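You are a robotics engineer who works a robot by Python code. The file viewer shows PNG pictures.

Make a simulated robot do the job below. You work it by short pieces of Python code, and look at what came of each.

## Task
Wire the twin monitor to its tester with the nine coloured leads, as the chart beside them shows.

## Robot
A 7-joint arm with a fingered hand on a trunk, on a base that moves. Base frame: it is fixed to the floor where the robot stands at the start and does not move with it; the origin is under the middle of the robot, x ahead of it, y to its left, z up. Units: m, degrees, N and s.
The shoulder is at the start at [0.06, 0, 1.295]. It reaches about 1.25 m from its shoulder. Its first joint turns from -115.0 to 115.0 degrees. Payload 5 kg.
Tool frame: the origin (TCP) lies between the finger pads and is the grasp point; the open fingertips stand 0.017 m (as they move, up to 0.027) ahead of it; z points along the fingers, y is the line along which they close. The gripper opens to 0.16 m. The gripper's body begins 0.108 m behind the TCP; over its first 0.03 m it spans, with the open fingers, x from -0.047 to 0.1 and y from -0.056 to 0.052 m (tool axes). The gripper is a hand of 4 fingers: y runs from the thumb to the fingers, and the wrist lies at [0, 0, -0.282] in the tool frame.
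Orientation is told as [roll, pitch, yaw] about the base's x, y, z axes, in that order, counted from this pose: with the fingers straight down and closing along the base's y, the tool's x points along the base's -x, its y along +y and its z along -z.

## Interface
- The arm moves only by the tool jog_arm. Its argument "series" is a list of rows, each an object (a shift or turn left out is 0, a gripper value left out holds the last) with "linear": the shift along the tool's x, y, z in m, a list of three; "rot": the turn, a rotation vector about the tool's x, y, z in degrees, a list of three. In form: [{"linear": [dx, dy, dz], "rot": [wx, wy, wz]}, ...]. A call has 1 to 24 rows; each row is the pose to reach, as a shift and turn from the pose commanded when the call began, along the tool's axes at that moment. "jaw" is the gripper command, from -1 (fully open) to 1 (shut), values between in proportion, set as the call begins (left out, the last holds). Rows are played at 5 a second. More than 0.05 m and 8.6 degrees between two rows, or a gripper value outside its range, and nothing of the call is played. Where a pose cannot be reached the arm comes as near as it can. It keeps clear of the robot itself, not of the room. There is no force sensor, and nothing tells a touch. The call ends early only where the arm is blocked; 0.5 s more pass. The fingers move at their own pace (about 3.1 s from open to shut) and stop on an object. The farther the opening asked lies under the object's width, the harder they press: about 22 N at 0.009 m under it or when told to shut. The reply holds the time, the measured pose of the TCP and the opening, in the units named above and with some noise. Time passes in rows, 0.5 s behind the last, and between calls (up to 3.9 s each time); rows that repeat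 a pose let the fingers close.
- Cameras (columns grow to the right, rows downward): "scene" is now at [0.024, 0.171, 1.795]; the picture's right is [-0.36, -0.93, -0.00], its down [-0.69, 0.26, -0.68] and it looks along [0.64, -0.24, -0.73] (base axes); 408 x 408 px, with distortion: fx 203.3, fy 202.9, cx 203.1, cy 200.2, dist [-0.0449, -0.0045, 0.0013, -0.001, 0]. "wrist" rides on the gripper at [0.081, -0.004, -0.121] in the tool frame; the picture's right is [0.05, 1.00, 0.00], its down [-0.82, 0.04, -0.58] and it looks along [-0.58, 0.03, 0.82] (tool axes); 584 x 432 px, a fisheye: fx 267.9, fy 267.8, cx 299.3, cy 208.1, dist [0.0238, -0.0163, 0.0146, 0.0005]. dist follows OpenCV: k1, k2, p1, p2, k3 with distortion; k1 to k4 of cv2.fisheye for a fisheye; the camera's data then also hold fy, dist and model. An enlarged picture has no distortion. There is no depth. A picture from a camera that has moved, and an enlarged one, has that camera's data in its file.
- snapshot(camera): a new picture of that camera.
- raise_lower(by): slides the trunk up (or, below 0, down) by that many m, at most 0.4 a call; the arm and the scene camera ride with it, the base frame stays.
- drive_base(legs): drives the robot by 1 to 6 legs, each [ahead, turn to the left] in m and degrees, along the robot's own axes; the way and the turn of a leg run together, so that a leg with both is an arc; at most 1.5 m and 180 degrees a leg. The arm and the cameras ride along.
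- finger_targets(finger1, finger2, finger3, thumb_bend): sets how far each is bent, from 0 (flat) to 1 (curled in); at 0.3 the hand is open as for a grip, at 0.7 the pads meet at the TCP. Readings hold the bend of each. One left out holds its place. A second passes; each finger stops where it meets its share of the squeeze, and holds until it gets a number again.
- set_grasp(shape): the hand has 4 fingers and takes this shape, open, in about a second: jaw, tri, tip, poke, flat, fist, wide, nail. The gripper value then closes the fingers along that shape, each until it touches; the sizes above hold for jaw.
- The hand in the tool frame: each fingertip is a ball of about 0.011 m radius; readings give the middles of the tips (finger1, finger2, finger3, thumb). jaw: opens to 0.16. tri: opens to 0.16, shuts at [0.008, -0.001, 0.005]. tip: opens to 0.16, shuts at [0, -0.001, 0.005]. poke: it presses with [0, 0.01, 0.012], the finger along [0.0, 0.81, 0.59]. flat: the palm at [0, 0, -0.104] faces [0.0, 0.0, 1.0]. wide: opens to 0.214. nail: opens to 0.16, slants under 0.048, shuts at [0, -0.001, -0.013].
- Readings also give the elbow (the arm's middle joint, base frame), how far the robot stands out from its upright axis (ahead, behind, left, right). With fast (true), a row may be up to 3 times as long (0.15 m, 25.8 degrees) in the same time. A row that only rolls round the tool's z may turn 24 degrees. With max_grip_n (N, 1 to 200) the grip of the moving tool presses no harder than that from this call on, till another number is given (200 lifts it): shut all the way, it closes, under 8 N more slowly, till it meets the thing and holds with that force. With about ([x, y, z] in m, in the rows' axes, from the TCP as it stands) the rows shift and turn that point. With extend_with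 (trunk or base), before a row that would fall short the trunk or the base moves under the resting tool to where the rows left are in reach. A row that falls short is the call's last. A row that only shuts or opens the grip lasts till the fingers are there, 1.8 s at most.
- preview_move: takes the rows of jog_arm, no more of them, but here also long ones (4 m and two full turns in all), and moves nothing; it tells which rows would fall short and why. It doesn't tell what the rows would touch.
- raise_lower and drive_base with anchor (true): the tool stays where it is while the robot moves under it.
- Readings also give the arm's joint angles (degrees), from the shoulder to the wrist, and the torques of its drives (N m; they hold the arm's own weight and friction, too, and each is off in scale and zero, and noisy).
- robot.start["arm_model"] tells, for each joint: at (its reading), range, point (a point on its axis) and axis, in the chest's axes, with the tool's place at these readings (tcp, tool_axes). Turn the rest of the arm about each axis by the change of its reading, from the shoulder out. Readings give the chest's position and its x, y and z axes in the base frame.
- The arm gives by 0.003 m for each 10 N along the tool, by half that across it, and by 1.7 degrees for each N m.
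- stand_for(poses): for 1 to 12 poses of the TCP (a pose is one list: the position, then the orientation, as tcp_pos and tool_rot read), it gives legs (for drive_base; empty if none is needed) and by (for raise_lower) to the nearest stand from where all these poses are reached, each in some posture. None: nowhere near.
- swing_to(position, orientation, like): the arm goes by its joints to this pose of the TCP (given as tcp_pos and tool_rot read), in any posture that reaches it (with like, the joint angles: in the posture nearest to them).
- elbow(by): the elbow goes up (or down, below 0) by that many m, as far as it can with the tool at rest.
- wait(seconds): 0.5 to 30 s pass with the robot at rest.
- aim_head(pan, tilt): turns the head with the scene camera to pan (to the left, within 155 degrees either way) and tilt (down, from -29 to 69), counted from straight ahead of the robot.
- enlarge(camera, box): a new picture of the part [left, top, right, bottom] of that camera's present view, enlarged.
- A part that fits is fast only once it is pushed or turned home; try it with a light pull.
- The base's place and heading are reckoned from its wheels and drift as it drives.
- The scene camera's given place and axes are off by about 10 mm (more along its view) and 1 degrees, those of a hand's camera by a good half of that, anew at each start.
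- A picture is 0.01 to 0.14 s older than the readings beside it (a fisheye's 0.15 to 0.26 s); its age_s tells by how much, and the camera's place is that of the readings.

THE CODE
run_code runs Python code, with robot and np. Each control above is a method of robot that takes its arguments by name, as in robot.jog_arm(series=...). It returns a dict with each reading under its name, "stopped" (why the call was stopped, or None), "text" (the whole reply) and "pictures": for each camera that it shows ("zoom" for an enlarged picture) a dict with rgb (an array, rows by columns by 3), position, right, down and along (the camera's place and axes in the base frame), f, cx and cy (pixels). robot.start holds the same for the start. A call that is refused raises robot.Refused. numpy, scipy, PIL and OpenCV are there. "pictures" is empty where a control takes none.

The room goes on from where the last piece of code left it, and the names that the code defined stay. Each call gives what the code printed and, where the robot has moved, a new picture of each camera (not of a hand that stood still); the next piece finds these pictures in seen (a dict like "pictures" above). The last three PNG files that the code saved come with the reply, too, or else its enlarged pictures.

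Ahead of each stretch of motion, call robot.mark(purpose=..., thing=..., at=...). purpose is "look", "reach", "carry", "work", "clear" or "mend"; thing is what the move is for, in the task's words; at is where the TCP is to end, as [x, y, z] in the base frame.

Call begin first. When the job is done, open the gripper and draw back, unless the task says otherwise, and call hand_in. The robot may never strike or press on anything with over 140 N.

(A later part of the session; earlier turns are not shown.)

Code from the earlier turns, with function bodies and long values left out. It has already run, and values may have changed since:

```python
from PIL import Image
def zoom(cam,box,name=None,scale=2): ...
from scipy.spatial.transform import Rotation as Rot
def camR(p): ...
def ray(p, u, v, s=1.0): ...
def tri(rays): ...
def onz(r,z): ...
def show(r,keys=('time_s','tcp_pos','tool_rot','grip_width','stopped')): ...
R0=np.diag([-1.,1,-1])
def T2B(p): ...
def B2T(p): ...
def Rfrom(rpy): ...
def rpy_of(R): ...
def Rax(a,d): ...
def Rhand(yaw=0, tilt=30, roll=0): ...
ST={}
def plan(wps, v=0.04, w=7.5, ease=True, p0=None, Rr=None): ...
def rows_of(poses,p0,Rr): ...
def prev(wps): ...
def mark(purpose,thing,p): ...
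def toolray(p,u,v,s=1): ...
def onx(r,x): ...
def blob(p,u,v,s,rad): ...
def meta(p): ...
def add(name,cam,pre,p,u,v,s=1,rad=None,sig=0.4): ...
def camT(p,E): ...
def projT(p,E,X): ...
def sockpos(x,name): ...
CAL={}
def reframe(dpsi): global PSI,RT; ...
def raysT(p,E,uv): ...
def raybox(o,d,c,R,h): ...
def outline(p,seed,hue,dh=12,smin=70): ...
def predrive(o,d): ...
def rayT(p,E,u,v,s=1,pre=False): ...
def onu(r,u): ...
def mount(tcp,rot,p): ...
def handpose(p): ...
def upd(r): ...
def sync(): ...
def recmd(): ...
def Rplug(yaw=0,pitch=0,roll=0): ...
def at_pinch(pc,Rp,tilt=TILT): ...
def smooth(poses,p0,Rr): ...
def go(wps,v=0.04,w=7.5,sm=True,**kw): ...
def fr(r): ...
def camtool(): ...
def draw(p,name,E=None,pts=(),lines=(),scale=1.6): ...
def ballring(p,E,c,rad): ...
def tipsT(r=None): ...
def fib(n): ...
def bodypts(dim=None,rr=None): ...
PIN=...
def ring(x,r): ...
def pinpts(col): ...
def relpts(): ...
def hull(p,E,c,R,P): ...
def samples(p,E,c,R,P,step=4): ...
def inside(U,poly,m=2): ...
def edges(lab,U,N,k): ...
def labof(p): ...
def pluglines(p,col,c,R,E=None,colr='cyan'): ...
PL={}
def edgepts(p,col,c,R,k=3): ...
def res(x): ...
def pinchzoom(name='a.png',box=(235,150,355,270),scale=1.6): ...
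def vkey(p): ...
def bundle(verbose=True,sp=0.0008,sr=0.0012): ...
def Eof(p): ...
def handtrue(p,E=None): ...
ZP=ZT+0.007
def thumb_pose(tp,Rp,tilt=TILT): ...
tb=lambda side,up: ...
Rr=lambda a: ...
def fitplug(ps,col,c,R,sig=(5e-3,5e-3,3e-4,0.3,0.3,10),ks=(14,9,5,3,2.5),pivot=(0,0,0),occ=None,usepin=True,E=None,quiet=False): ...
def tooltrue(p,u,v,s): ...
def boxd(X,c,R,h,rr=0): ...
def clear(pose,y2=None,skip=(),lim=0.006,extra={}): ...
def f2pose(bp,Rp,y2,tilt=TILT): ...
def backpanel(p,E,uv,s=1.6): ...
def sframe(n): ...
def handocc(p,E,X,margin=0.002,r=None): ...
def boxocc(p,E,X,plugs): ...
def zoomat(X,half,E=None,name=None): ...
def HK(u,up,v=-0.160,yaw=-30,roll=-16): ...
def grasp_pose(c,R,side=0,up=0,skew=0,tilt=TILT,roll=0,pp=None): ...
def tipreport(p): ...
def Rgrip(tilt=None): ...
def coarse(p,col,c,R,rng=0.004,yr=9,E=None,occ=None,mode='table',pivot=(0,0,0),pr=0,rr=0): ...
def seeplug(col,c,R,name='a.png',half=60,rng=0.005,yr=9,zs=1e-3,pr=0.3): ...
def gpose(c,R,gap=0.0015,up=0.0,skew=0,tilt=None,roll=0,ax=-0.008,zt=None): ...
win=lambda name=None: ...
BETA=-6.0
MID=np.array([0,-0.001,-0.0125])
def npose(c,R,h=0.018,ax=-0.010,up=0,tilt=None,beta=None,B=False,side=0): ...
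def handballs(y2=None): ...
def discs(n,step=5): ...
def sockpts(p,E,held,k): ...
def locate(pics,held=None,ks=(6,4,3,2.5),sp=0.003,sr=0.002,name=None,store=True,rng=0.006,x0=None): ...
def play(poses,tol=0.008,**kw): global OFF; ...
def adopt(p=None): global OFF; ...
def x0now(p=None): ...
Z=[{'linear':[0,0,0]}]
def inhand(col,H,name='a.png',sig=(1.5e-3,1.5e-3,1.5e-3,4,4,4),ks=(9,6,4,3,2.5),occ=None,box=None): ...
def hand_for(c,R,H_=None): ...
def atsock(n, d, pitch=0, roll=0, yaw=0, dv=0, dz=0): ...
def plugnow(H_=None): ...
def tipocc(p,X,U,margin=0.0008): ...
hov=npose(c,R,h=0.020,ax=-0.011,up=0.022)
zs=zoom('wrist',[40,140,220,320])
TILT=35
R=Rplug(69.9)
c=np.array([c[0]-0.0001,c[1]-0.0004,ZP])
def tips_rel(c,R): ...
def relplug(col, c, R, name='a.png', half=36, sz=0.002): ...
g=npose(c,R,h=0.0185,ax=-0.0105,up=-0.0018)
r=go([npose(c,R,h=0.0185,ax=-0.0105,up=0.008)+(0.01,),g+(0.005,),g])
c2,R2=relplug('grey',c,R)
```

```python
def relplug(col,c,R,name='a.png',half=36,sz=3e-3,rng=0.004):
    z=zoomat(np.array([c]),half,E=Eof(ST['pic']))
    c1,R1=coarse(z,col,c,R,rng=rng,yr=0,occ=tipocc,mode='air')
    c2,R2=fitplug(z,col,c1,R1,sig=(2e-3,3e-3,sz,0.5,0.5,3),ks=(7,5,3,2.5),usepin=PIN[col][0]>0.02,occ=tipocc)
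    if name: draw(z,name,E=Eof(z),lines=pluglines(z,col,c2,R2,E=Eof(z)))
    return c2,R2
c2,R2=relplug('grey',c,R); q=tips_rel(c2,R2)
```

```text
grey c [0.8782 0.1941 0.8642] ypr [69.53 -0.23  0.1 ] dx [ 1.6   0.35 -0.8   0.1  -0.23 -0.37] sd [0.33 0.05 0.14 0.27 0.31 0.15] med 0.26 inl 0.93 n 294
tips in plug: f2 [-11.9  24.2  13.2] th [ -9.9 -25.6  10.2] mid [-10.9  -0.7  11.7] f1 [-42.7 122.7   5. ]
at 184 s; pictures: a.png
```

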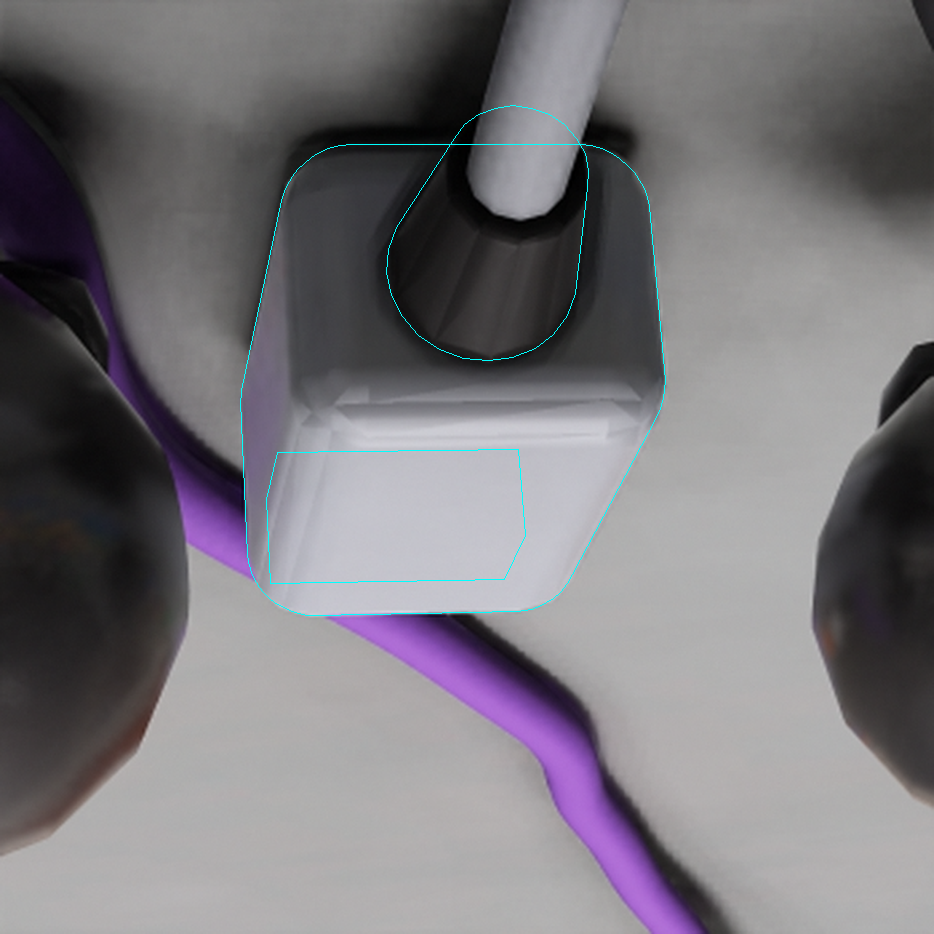

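```python
hp,hR=handtrue(ST['pic']); H0=((c2-hp)@hR,hR.T@R2)
r=upd(robot.jog_arm(series=Z*5,jaw=1.0,max_grip_n=6)); fr(r)
p0=ST['cp'].copy();Rh=ST['cR'].copy()
mark('carry','grey lead, monitor end',p0+[0,0,0.026])
r=go([(p0+[0,0,0.026],Rh,0.008),(p0+[0,0,0.026],Rh)]); fr(r)
def inhand(col,H,name='a.png',sig=(1.5e-3,1.5e-3,1.5e-3,4,4,4),ks=(7,5,3,2.5),occ=None,box=None,rng=0.003,ang=0):
    hp,hR=handtrue(ST['pic']); c_,R_=hp+hR@H[0],hR@H[1]
    uv=projT(ST['pic'],Eof(ST['pic']),c_)[0]
    z=zoom('wrist',box or [round(uv[0])-36,round(uv[1])-36,round(uv[0])+36,round(uv[1])+36])
    if rng: c_,R_=coarse(z,col,c_,R_,rng=rng,yr=3*ang,occ=occ or tipocc,mode='air',pr=4*ang,rr=6*ang)
    c_,R_=fitplug(z,col,c_,R_,sig=sig,ks=ks,usepin=PIN[col][0]>0.02,occ=occ or tipocc,E=Eof(z))
    T=np.array(ST['r']['fingertips']); W=hp+T@hR.T
    if name: draw(z,name,E=Eof(z),lines=pluglines(z,col,c_,R_,E=Eof(z)))
    Hn=((c_-hp)@hR,hR.T@R_); ax=Hn[1][:,0]
    print('tips in plug',((W[[1,3]]-c_)@R_*1000).round(1).tolist(),'H',(Hn[0]*1000).round(2),'tilt %.1f'%np.degrees(np.arctan2(ax[2],abs(ax[0]))),'change mm',((Hn[0]-H[0])@H[1]*1000).round(2),'deg',Rot.from_matrix(H[1].T@Hn[1]).as_rotvec(degrees=True).round(2))
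    ST['z']=z
    return Hn
H=inhand('grey',H0,ang=1)
```

```text
t 186.6 [0.09, 0.73, 0.23, 0.58] [[30.0, 115.1, -6.5], [-0.1, 14.5, -12.0], [-29.5, 99.3, 3.3], [-0.1, -17.6, -14.2]] 0.0093
t 187.9 pos [0.8752 0.1917 0.8908] err mm [ 1.2  0.4 -2.6] deg [-0.06 -0.14 -0.04] stopped None
t 187.9 [0.15, 0.73, 0.18, 0.58] [[30.1, 109.2, -3.2], [0.3, 14.4, -11.2], [-29.2, 106.4, -1.7], [-0.1, -17.6, -14.2]] 0.0078
grey c [0.8774 0.1942 0.8888] ypr [69.96 -4.05 -1.04] dx [ 1.36  0.19 -0.71 -0.8   0.14  0.41] sd [0.45 0.08 0.22 0.59 0.39 0.44] med 0.31 inl 0.91 n 143
tips in plug [[-10.8, 13.7, 14.1], [-10.3, -18.4, 13.5]] H [-1.86 -1.25  4.68] tilt 30.8 change mm [ 0.89  1.14 -1.57] deg [-0.82 -3.86  0.38]
at 188 s; pictures: scene, wrist, a.png
```

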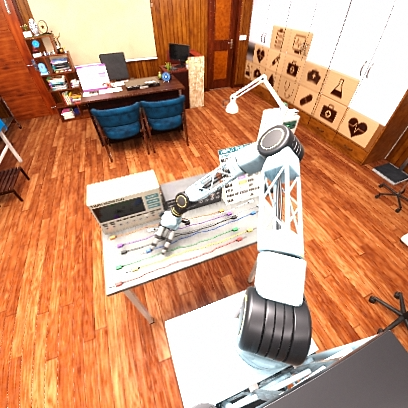

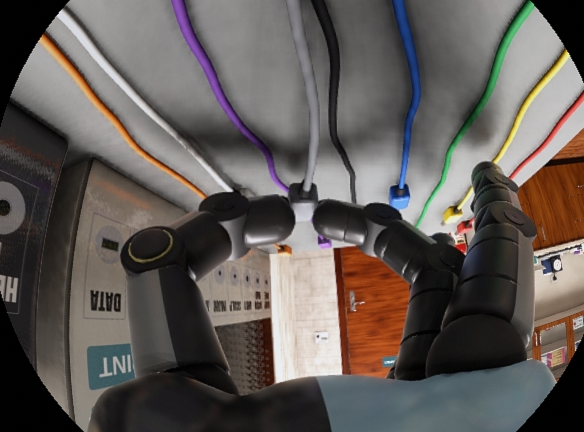

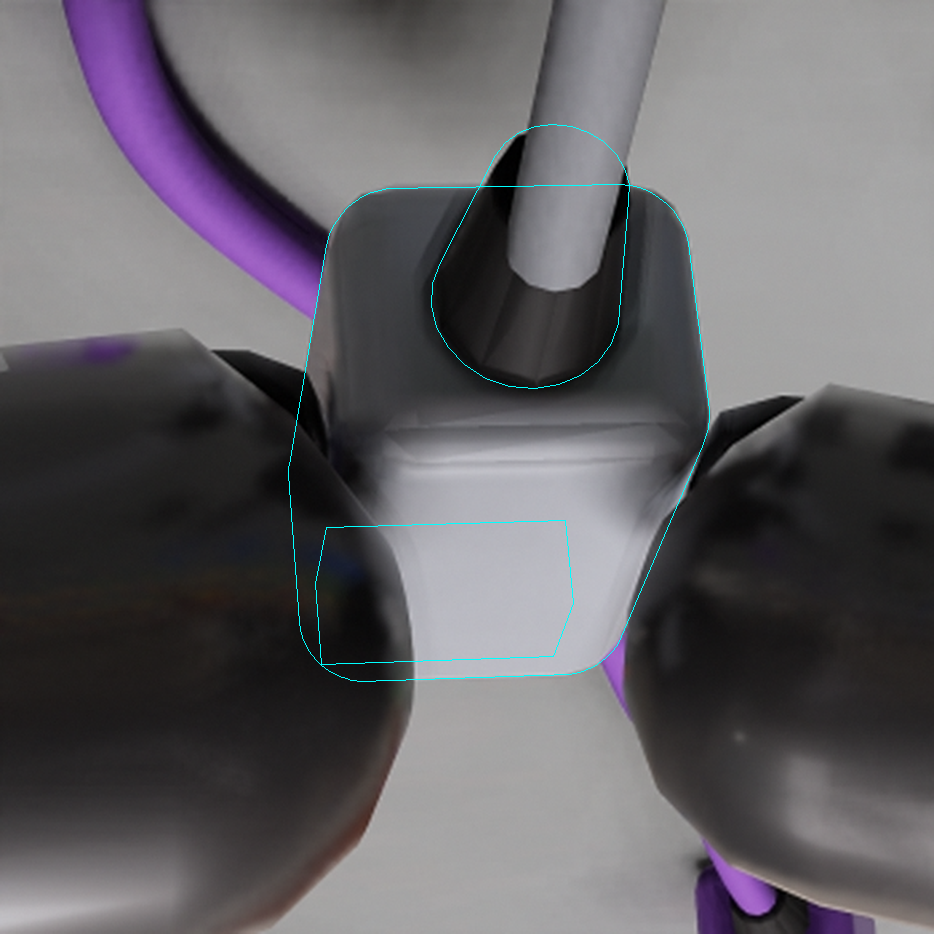

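```python
def pinch(r): return np.array(r['fingertips'])[[1,3]]
P0=pinch(ST['r'])
for i in range(3):
    r=upd(robot.finger_targets(finger3=1.0)); fr(r)
    if np.abs(pinch(r)-P0).max()>0.0015: break
H1=inhand('grey',H)
```

```text
t 189.2 [0.15, 0.73, 0.28, 0.58] [[30.2, 108.6, -3.0], [0.3, 14.4, -11.2], [-30.0, 93.8, 3.5], [-0.1, -17.6, -14.2]] 0.1157
t 190.5 [0.15, 0.73, 0.37, 0.58] [[30.2, 108.6, -3.0], [0.3, 14.4, -11.2], [-29.8, 75.7, 10.1], [-0.1, -17.6, -14.2]] 0.1157
t 191.7 [0.15, 0.73, 0.44, 0.58] [[30.2, 108.6, -3.0], [0.3, 14.4, -11.2], [-29.3, 60.9, 12.8], [-0.1, -17.6, -14.2]] 0.1157
grey c [0.8773 0.1947 0.8884] ypr [69.9  -4.12 -1.03] dx [ 0.13 -0.15 -0.06 -0.03 -0.05 -0.08] sd [0.44 0.08 0.22 0.57 0.37 0.43] med 0.23 inl 0.90 n 143
tips in plug [[-10.9, 13.7, 14.1], [-10.4, -18.5, 13.5]] H [-1.92 -1.26  4.78] tilt 30.8 change mm [ 0.11 -0.   -0.05] deg [-0.03 -0.05 -0.08]
at 192 s; pictures: scene, wrist, a.png
```

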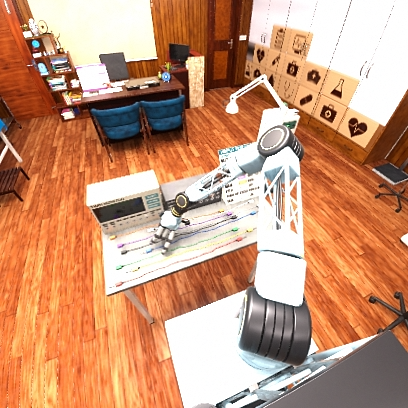

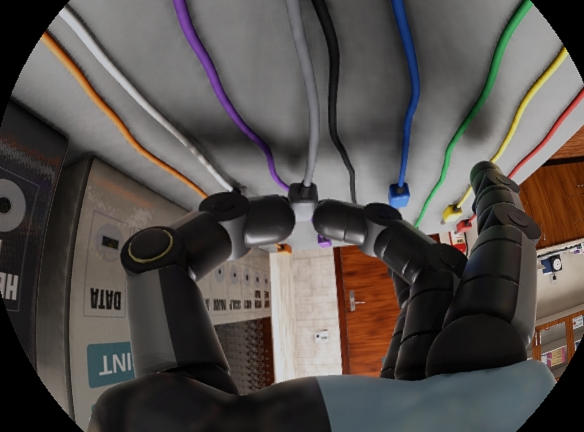

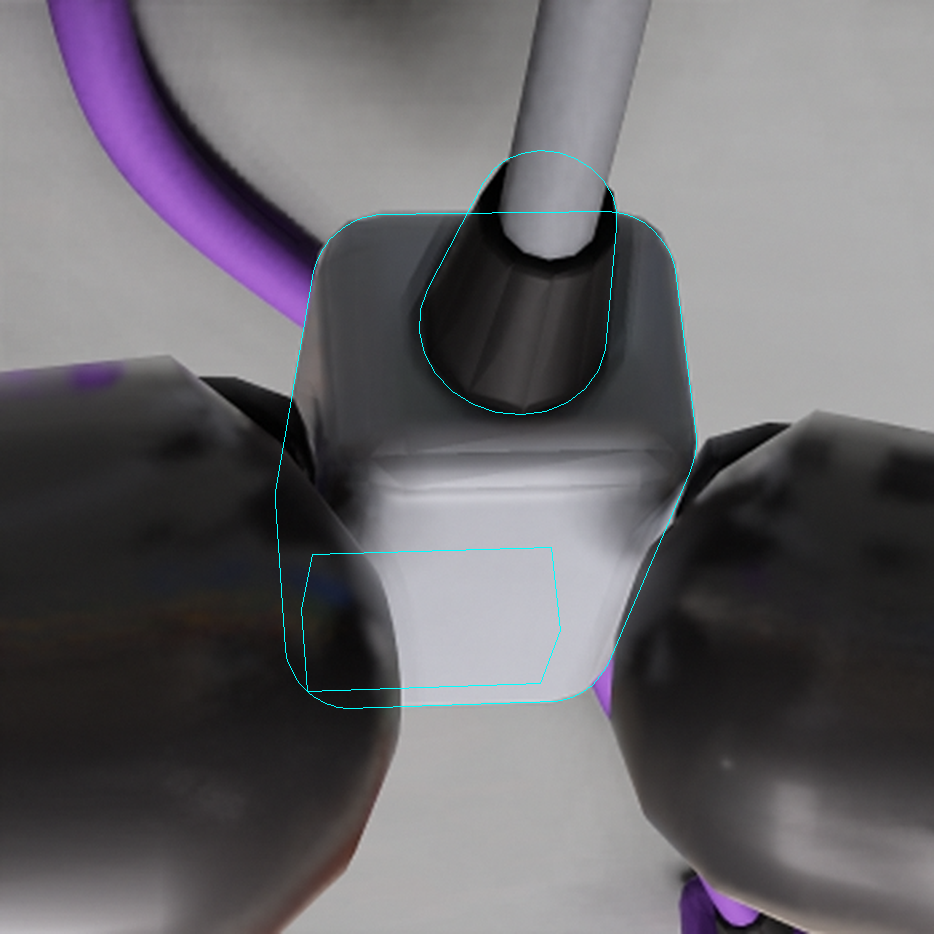

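```python
H=H1
pre=hand_for(*atsock('M8',0.040,pitch=1.5))
mid=hand_for(np.array([0.895,0.178,0.912]),Rplug(42,0))
mark('carry','grey lead, monitor end',hand_for(*atsock('M8',-0.007,pitch=1.5))[0])
r=go([mid,pre,pre],v=0.010,w=6); fr(r)
def curl(f='finger3',n=10):
    P0=pinch(ST['r']); i=int(f[-1])-1
    for k in range(n):
        if ST['r']['bend'][i]>=0.985: break
        r=upd(robot.finger_targets(**{f:1.0}))
        if np.abs(pinch(r)-P0).max()>0.0015: print('pinch changed'); break
    fr(ST['r'])
curl()
H1=inhand('grey',H)
```

```text
t 194.8 pos [0.9267 0.1612 0.9161] err mm [ 0.6  1.6 -1.3] deg [-0.02 -0.09  0.03] stopped None
t 194.8 [0.15, 0.73, 0.45, 0.58] [[30.2, 108.6, -3.0], [0.3, 14.4, -11.2], [-29.8, 58.8, 13.1], [-0.1, -17.6, -14.2]] 0.1158
pinch changed
t 197.5 [0.15, 0.74, 0.61, 0.56] [[30.2, 108.6, -3.0], [-0.6, 11.8, -13.0], [-30.5, 26.6, 11.4], [0.3, -16.3, -15.3]] 0.1142
grey c [0.931  0.1609 0.9119] ypr [ 1.26  3.61 -0.11] dx [ 0.08 -0.42  0.07  0.05  2.17  0.94] sd [1.26 0.36 0.62 1.36 0.78 2.05] med 0.82 inl 0.63 n 145
tips in plug [[-10.6, 10.4, 16.7], [-11.5, -17.7, 15.3]] H [-0.61 -0.73  5.58] tilt 33.0 change mm [-0.75  0.63 -1.3 ] deg [0.05 2.17 0.94]
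at 198 s; pictures: scene, wrist, a.png
```

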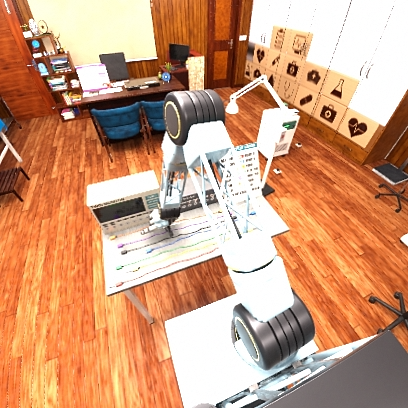

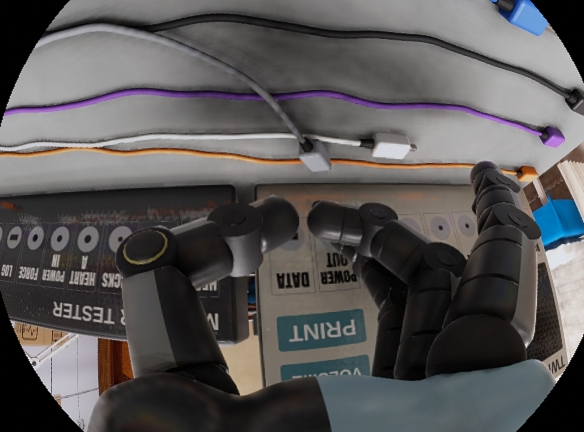

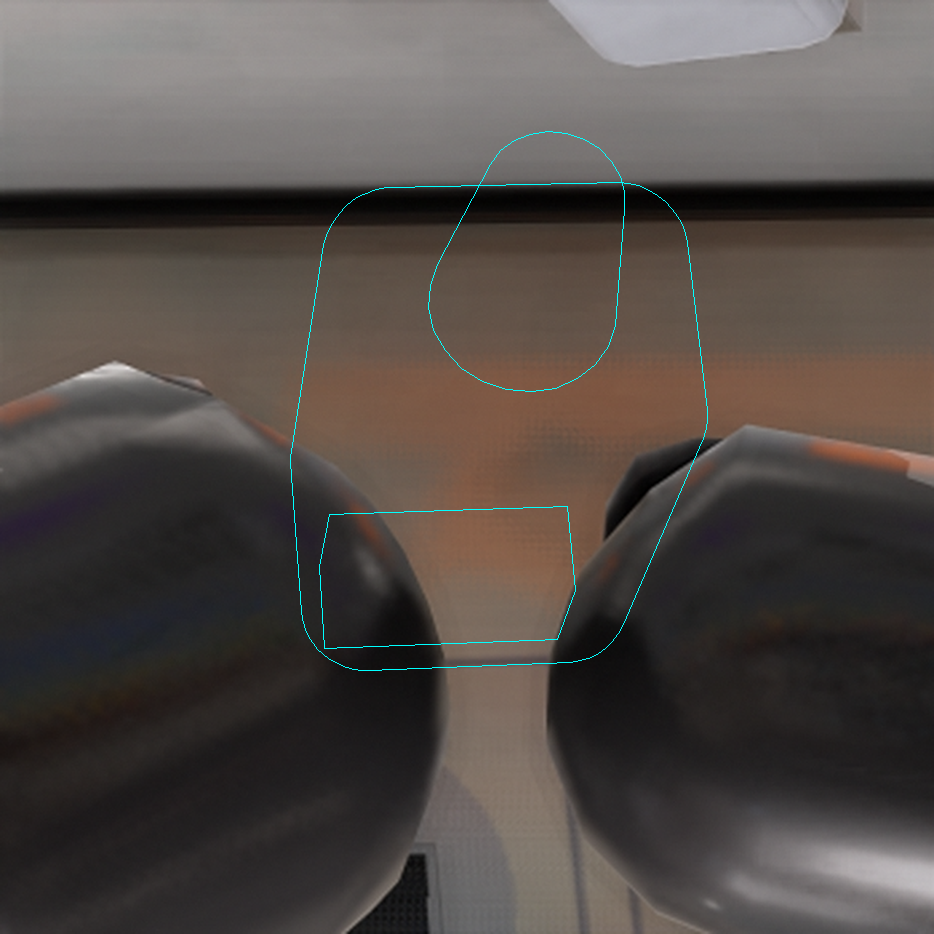

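```python
mark('mend','grey lead, monitor end',ST['cp'])
ims=[]
def thumbpic(): ims.append(Image.fromarray(zoom('wrist',[100,150,340,390])['rgb']).resize((480,480)))
def sheet(name='a.png',n=3):
    W=Image.new('RGB',(480*min(n,len(ims)),480*((len(ims)+n-1)//n)))
    for i,m in enumerate(ims): W.paste(m,(480*(i%n),480*(i//n)))
    W.save(name)
thumbpic()
r=upd(robot.finger_targets(finger3=1.0)); fr(r); thumbpic()
r=upd(robot.wait(seconds=1.5)); fr(r); thumbpic()
sheet()
```

```text
t 198.8 [0.15, 0.74, 0.71, 0.56] [[30.2, 108.6, -3.0], [-0.6, 11.8, -13.0], [-30.2, 8.6, 5.6], [0.3, -16.3, -15.3]] 0.1142
t 200.3 [0.15, 0.74, 0.77, 0.56] [[30.2, 108.6, -3.0], [-0.6, 11.8, -13.0], [-30.1, -7.9, -3.8], [0.3, -16.3, -15.3]] 0.1142
at 200 s; pictures: scene, wrist, a.png
```

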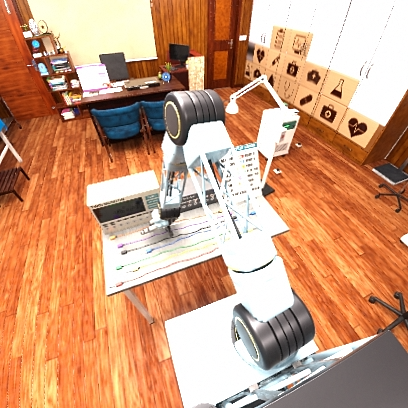

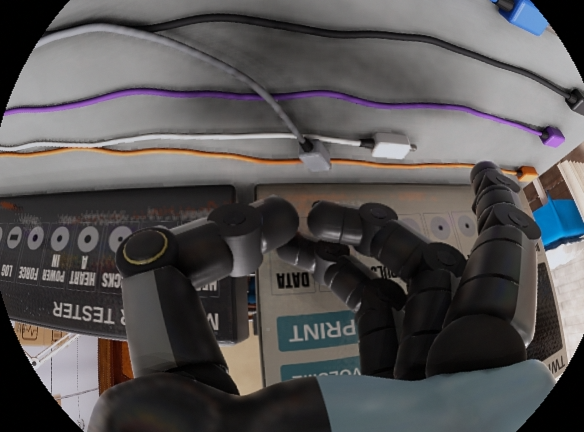

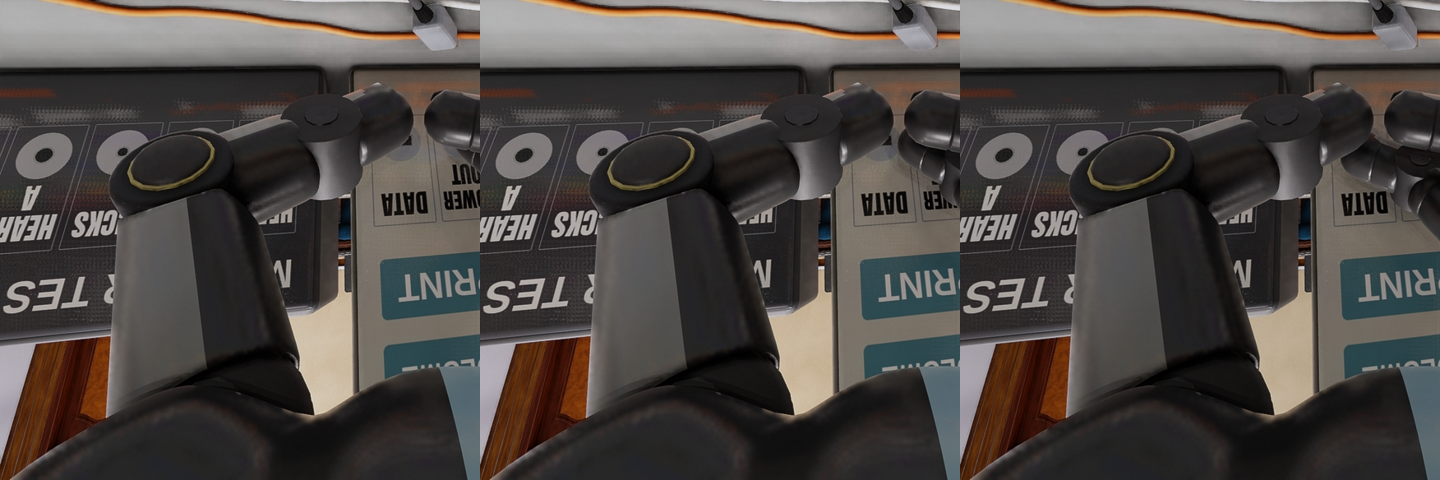

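```python
sync()
zs=[zoom('wrist',[0,190,140,330]),zoom('wrist',[400,170,540,310])]
x=locate(zs,x0=x0now(),rng=0.004,name='b.png'); print((handtrue(ST['pic'])[0]-ST['cp'])*1000)
c=onz(rayT(ST['pic'],Eof(ST['pic']),315,155),ZP+0.004); print(c)
z=zoomat(c[None],32,E=Eof(ST['pic']))
c1,R1=coarse(z,'grey',c,Rplug(28),rng=0.004,yr=12,mode='air',pr=8,rr=12)
c,R=fitplug(z,'grey',c1,R1,sig=(3e-3,3e-3,3e-3,8,8,8),ks=(7,5,3,2.5),usepin=False)
draw(z,'a.png',E=Eof(z),lines=pluglines(z,'grey',c,R,E=Eof(z)))
def toolpt(p,u,v,xp,s=1):
    o,d=rayT(p,Eof(p),u,v,s); hp,hR=handtrue(p); o=(o-hp)@hR; d=d@hR; return (o+d*(xp-o[0])/d[0])*1000
p=ST['pic']
for xp in (0.014,0.018):
    print('Z: knuckle',toolpt(p,144,243,xp+.004),'IP',toolpt(p,232,218,xp),' nail: knuckle',toolpt(p,150,242,xp+.004),'IP',toolpt(p,222,205,xp))
```

```text
locate dpos [ 0.41  0.42 -0.22] drot [-0.07 -0.01 -0.32] med 0.33 inl 0.83 n 934 ['M3', 'M4', 'M5', 'M8', 'T1', 'T2', 'T3', 'T4', 'T5', 'T6', 'T7']
[ 2.1073  0.995  -1.0649]
[0.94   0.174  0.8718]
grey c [0.9425 0.1746 0.8709] ypr [29.67  7.34 10.99] dx [ 2.29 -0.74 -0.92 -1.23 -0.32  1.75] sd [0.39 0.13 0.2  0.53 0.28 0.24] med 0.31 inl 0.92 n 264
Z: knuckle [ 18.     -64.6842 -57.7305] IP [ 14.     -33.7162 -33.4759]  nail: knuckle [ 18.     -62.3215 -56.8503] IP [ 14.     -40.4468 -23.8044]
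Z: knuckle [ 22.     -61.4242 -61.8253] IP [ 18.     -32.3862 -38.7074]  nail: knuckle [ 22.     -59.2027 -60.9977] IP [ 18.     -38.7373 -29.5813]
at 200 s; pictures: b.png, a.png
```

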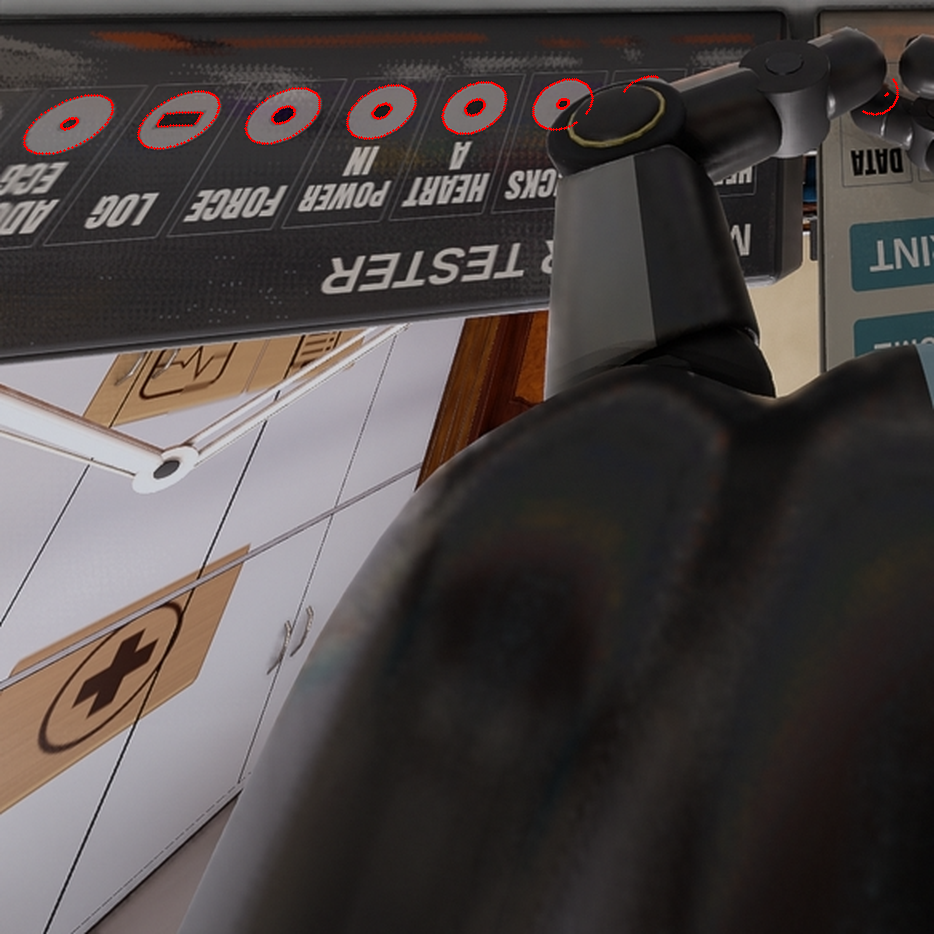

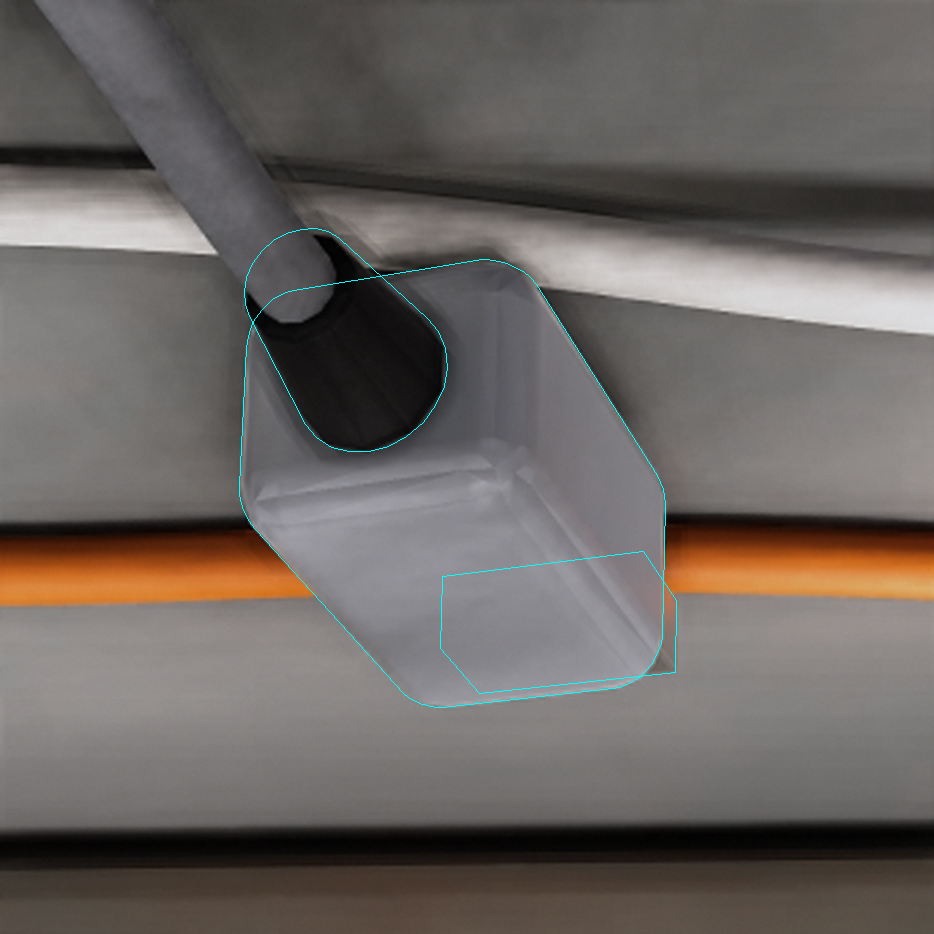

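```python
PL['greyL']=(c,R)
def npose3(c,R,hz=0.0117,ax=-0.0105,up=0,tilt=None,beta=None,B=False,side=0):
    t=TILT if tilt is None else tilt; b=BETA if beta is None else beta
    Rh=R@Rax('y',-t)@R0@(Rax('z',180) if B else np.eye(3))@Rax('x',b)
    return c+R@np.array([ax,side,hz])+[0,0,up]-Rh@MID,Rh
adopt()
hov=npose3(c,Rplug(29.7,4,6),up=0.04); hov=(hov[0]+[-0.01,0,0],hov[1])
FLAT=True; print(clear(hov,lim=0.02)); FLAT=None
mark('mend','grey lead, monitor end',hov[0])
r=go([hov,hov],v=0.01,w=6,jaw=0.75,max_grip_n=200); fr(r)
ims=[]; thumbpic()
r=upd(robot.finger_targets(finger3=1.0)); fr(r); thumbpic()
for i in range(3):
    r=upd(robot.wait(seconds=1.5)); fr(r); thumbpic()
r=upd(robot.finger_targets(finger3=1.0)); fr(r); thumbpic()
sheet()
```

```text
[]
t 202.2 pos [0.9253 0.1726 0.9141] err mm [-3.2 -2.2  1.1] deg [ 0.12 -0.21  0.23] stopped None
t 202.2 [0.04, 0.72, 0.02, 0.55] [[29.8, 121.2, -11.9], [0.7, 16.7, -12.8], [-30.6, 124.4, -14.5], [0.2, -23.5, -14.4]] 0.0205
t 203.5 [0.0, 0.71, 0.33, 0.56] [[29.9, 126.1, -16.1], [0.4, 20.8, -11.6], [-29.9, 84.5, 8.9], [0.7, -22.9, -14.2]] 0.1364
t 205.0 [0.0, 0.71, 0.62, 0.91] [[29.9, 126.1, -16.1], [0.4, 20.8, -11.6], [-30.4, 22.9, 13.3], [-0.2, -23.5, -10.7]] 0.1365
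t 206.5 [0.0, 0.71, 0.82, 0.52] [[29.9, 126.1, -16.1], [0.4, 20.8, -11.6], [-29.7, -17.2, -9.3], [-0.9, -21.4, -13.7]] 0.1362
t 208.0 [0.0, 0.71, 0.9, 0.52] [[29.9, 126.1, -16.1], [0.4, 20.8, -11.6], [-30.5, -25.0, -27.0], [-0.9, -21.4, -13.7]] 0.1362
t 209.3 [0.0, 0.71, 0.96, 0.52] [[29.9, 126.1, -16.1], [0.4, 20.8, -11.6], [-30.2, -26.6, -42.7], [-0.9, -21.4, -13.7]] 0.1362
at 209 s; pictures: scene, wrist, a.png
```

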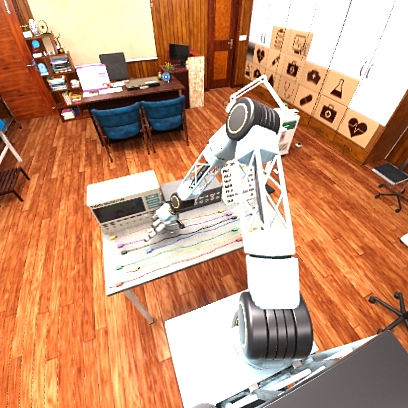

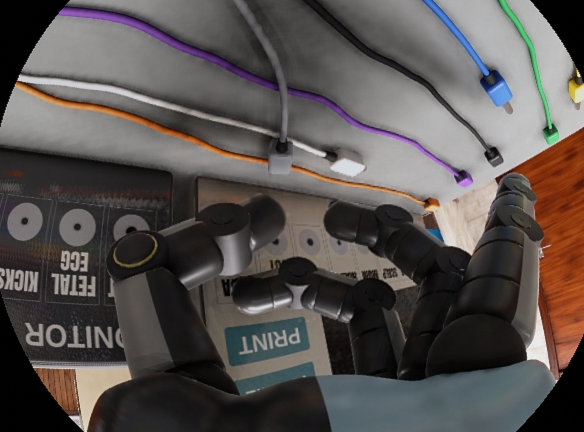

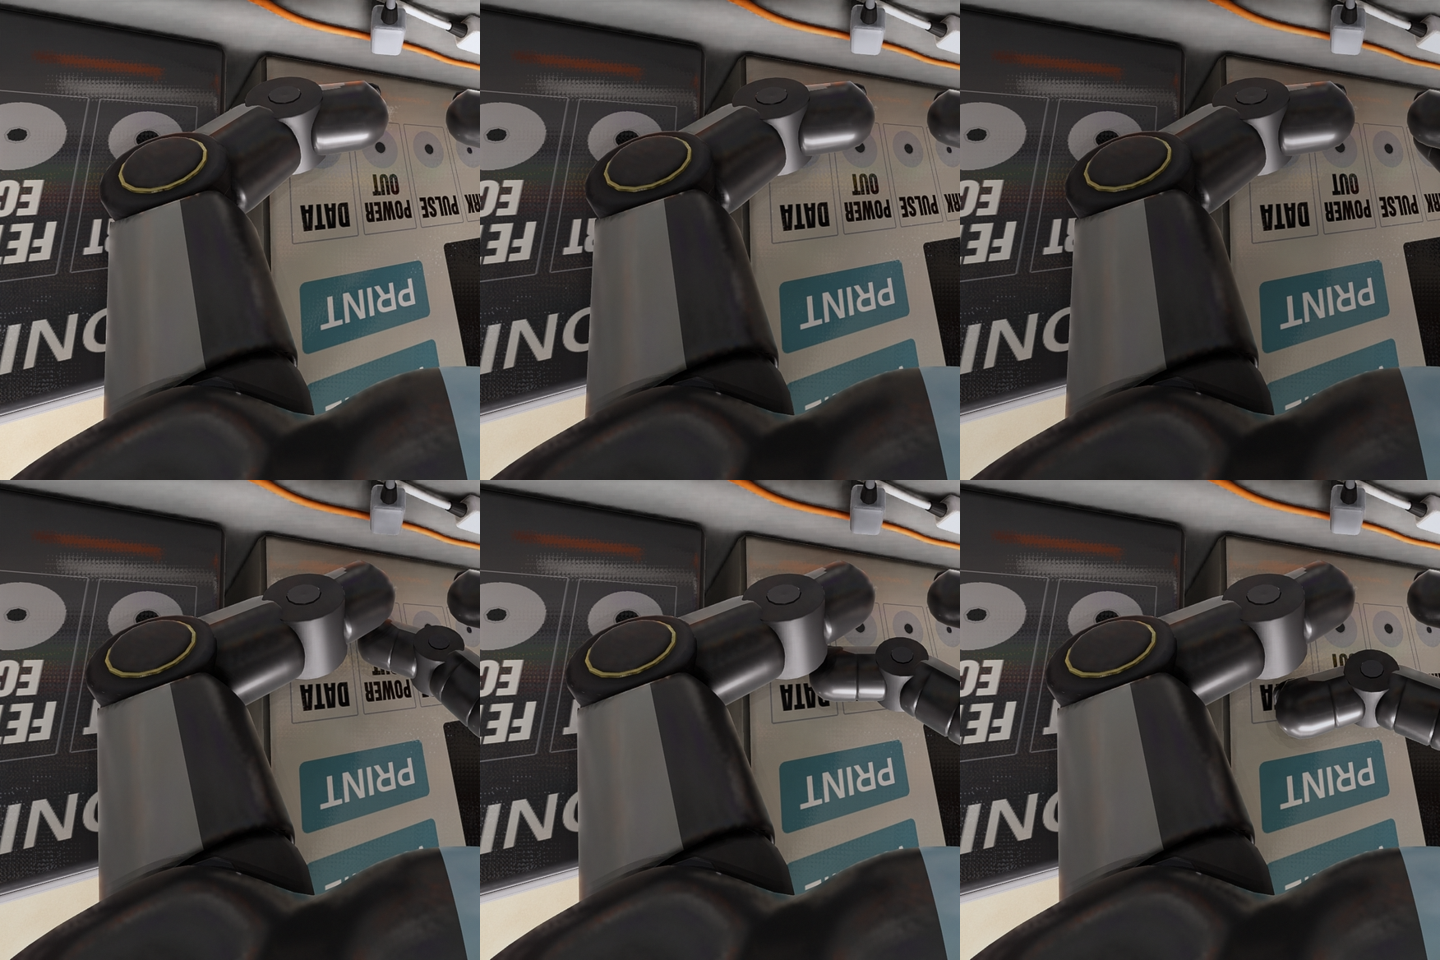

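```python
ims=[]; thumbpic()
r=upd(robot.finger_targets(thumb_bend=0.45)); fr(r); thumbpic()
r=upd(robot.wait(seconds=0.6)); fr(r); thumbpic()
sheet()
```

```text
t 210.6 [0.0, 0.71, 1.0, 0.47] [[29.9, 126.1, -16.1], [0.4, 20.8, -11.6], [-30.0, -25.1, -53.0], [-0.3, -50.1, 0.5]] 0.1641
t 211.2 [0.0, 0.71, 1.0, 0.47] [[29.9, 126.1, -16.1], [0.4, 20.8, -11.6], [-30.0, -25.1, -53.0], [0.0, -62.3, 4.2]] 0.1762
at 211 s; pictures: scene, wrist, a.png
```

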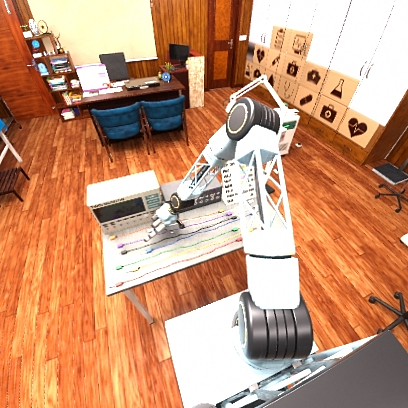

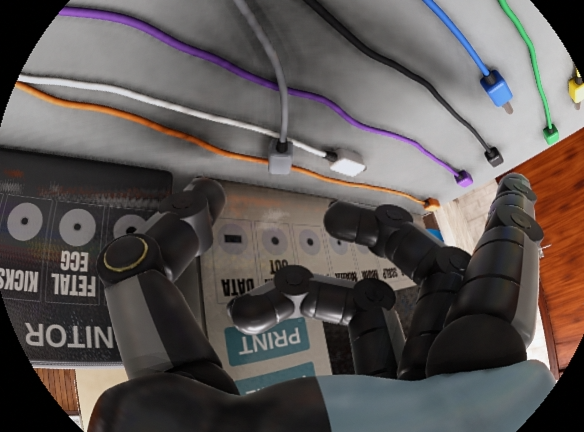

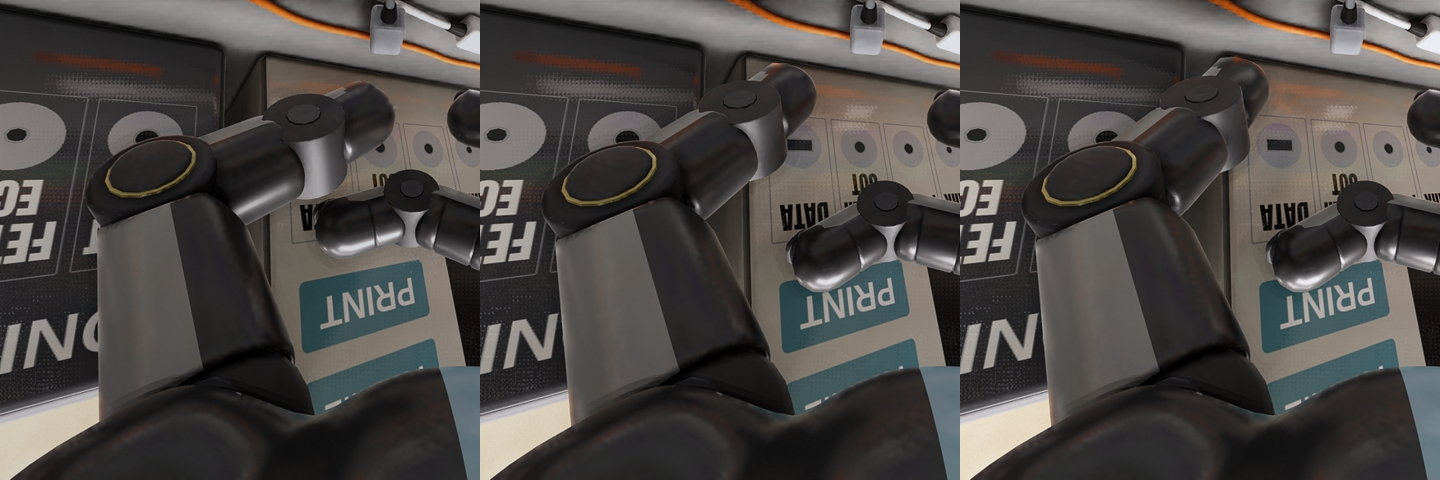

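```python
r=upd(robot.jog_arm(series=Z*3,jaw=0.78)); fr(r)
if r['bend'][2]>0.05: r=upd(robot.wait(seconds=0.6)); fr(r)
ims=[]; thumbpic()
r=upd(robot.finger_targets(finger1=0.63,finger3=1.0)); fr(r); thumbpic()
for i in range(7):
    r=upd(robot.wait(seconds=0.5 if i<5 else 1.5)); fr(r); thumbpic()
sheet()
```

```text
t 213.6 [0.04, 0.71, 0.01, 0.56] [[29.8, 120.3, -10.5], [-0.9, 19.0, -11.9], [-29.7, 124.8, -15.5], [0.5, -21.8, -14.1]] 0.0176
t 214.9 [0.32, 0.71, 0.3, 0.56] [[30.1, 82.7, 11.3], [-0.9, 19.0, -11.9], [-30.4, 88.9, 8.1], [0.5, -21.8, -14.1]] 0.0967
t 215.4 [0.4, 0.71, 0.4, 0.54] [[29.2, 65.7, 15.5], [-0.9, 19.0, -11.9], [-30.3, 68.4, 14.0], [-0.1, -21.7, -11.1]] 0.0823
t 215.9 [0.41, 0.71, 0.49, 0.53] [[30.3, 63.4, 15.7], [-0.9, 19.0, -11.9], [-30.9, 47.0, 15.0], [0.1, -22.3, -14.6]] 0.0803
t 216.4 [0.44, 0.71, 0.6, 0.52] [[29.6, 57.7, 16.8], [-0.9, 19.0, -11.9], [-31.0, 26.2, 14.5], [0.1, -22.3, -14.6]] 0.0756
t 216.9 [0.47, 0.71, 0.7, 0.52] [[30.5, 52.7, 15.8], [-0.9, 19.0, -11.9], [-29.4, 7.3, 9.0], [0.1, -22.3, -14.6]] 0.0708
t 217.4 [0.5, 0.71, 0.77, 0.52] [[30.2, 46.9, 14.9], [-0.9, 19.0, -11.9], [-30.8, -8.6, 1.5], [0.1, -22.3, -14.6]] 0.0659
t 218.9 [0.6, 0.71, 0.83, 0.52] [[30.2, 28.8, 8.6], [-0.9, 19.0, -11.9], [-29.8, -19.5, -12.1], [0.1, -22.3, -14.6]] 0.0476
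t 220.4 [0.63, 0.71, 0.91, 0.52] [[29.7, 25.3, 7.1], [-0.9, 19.0, -11.9], [-29.5, -25.9, -30.1], [0.1, -22.3, -14.6]] 0.0444
at 220 s; pictures: scene, wrist, a.png
```

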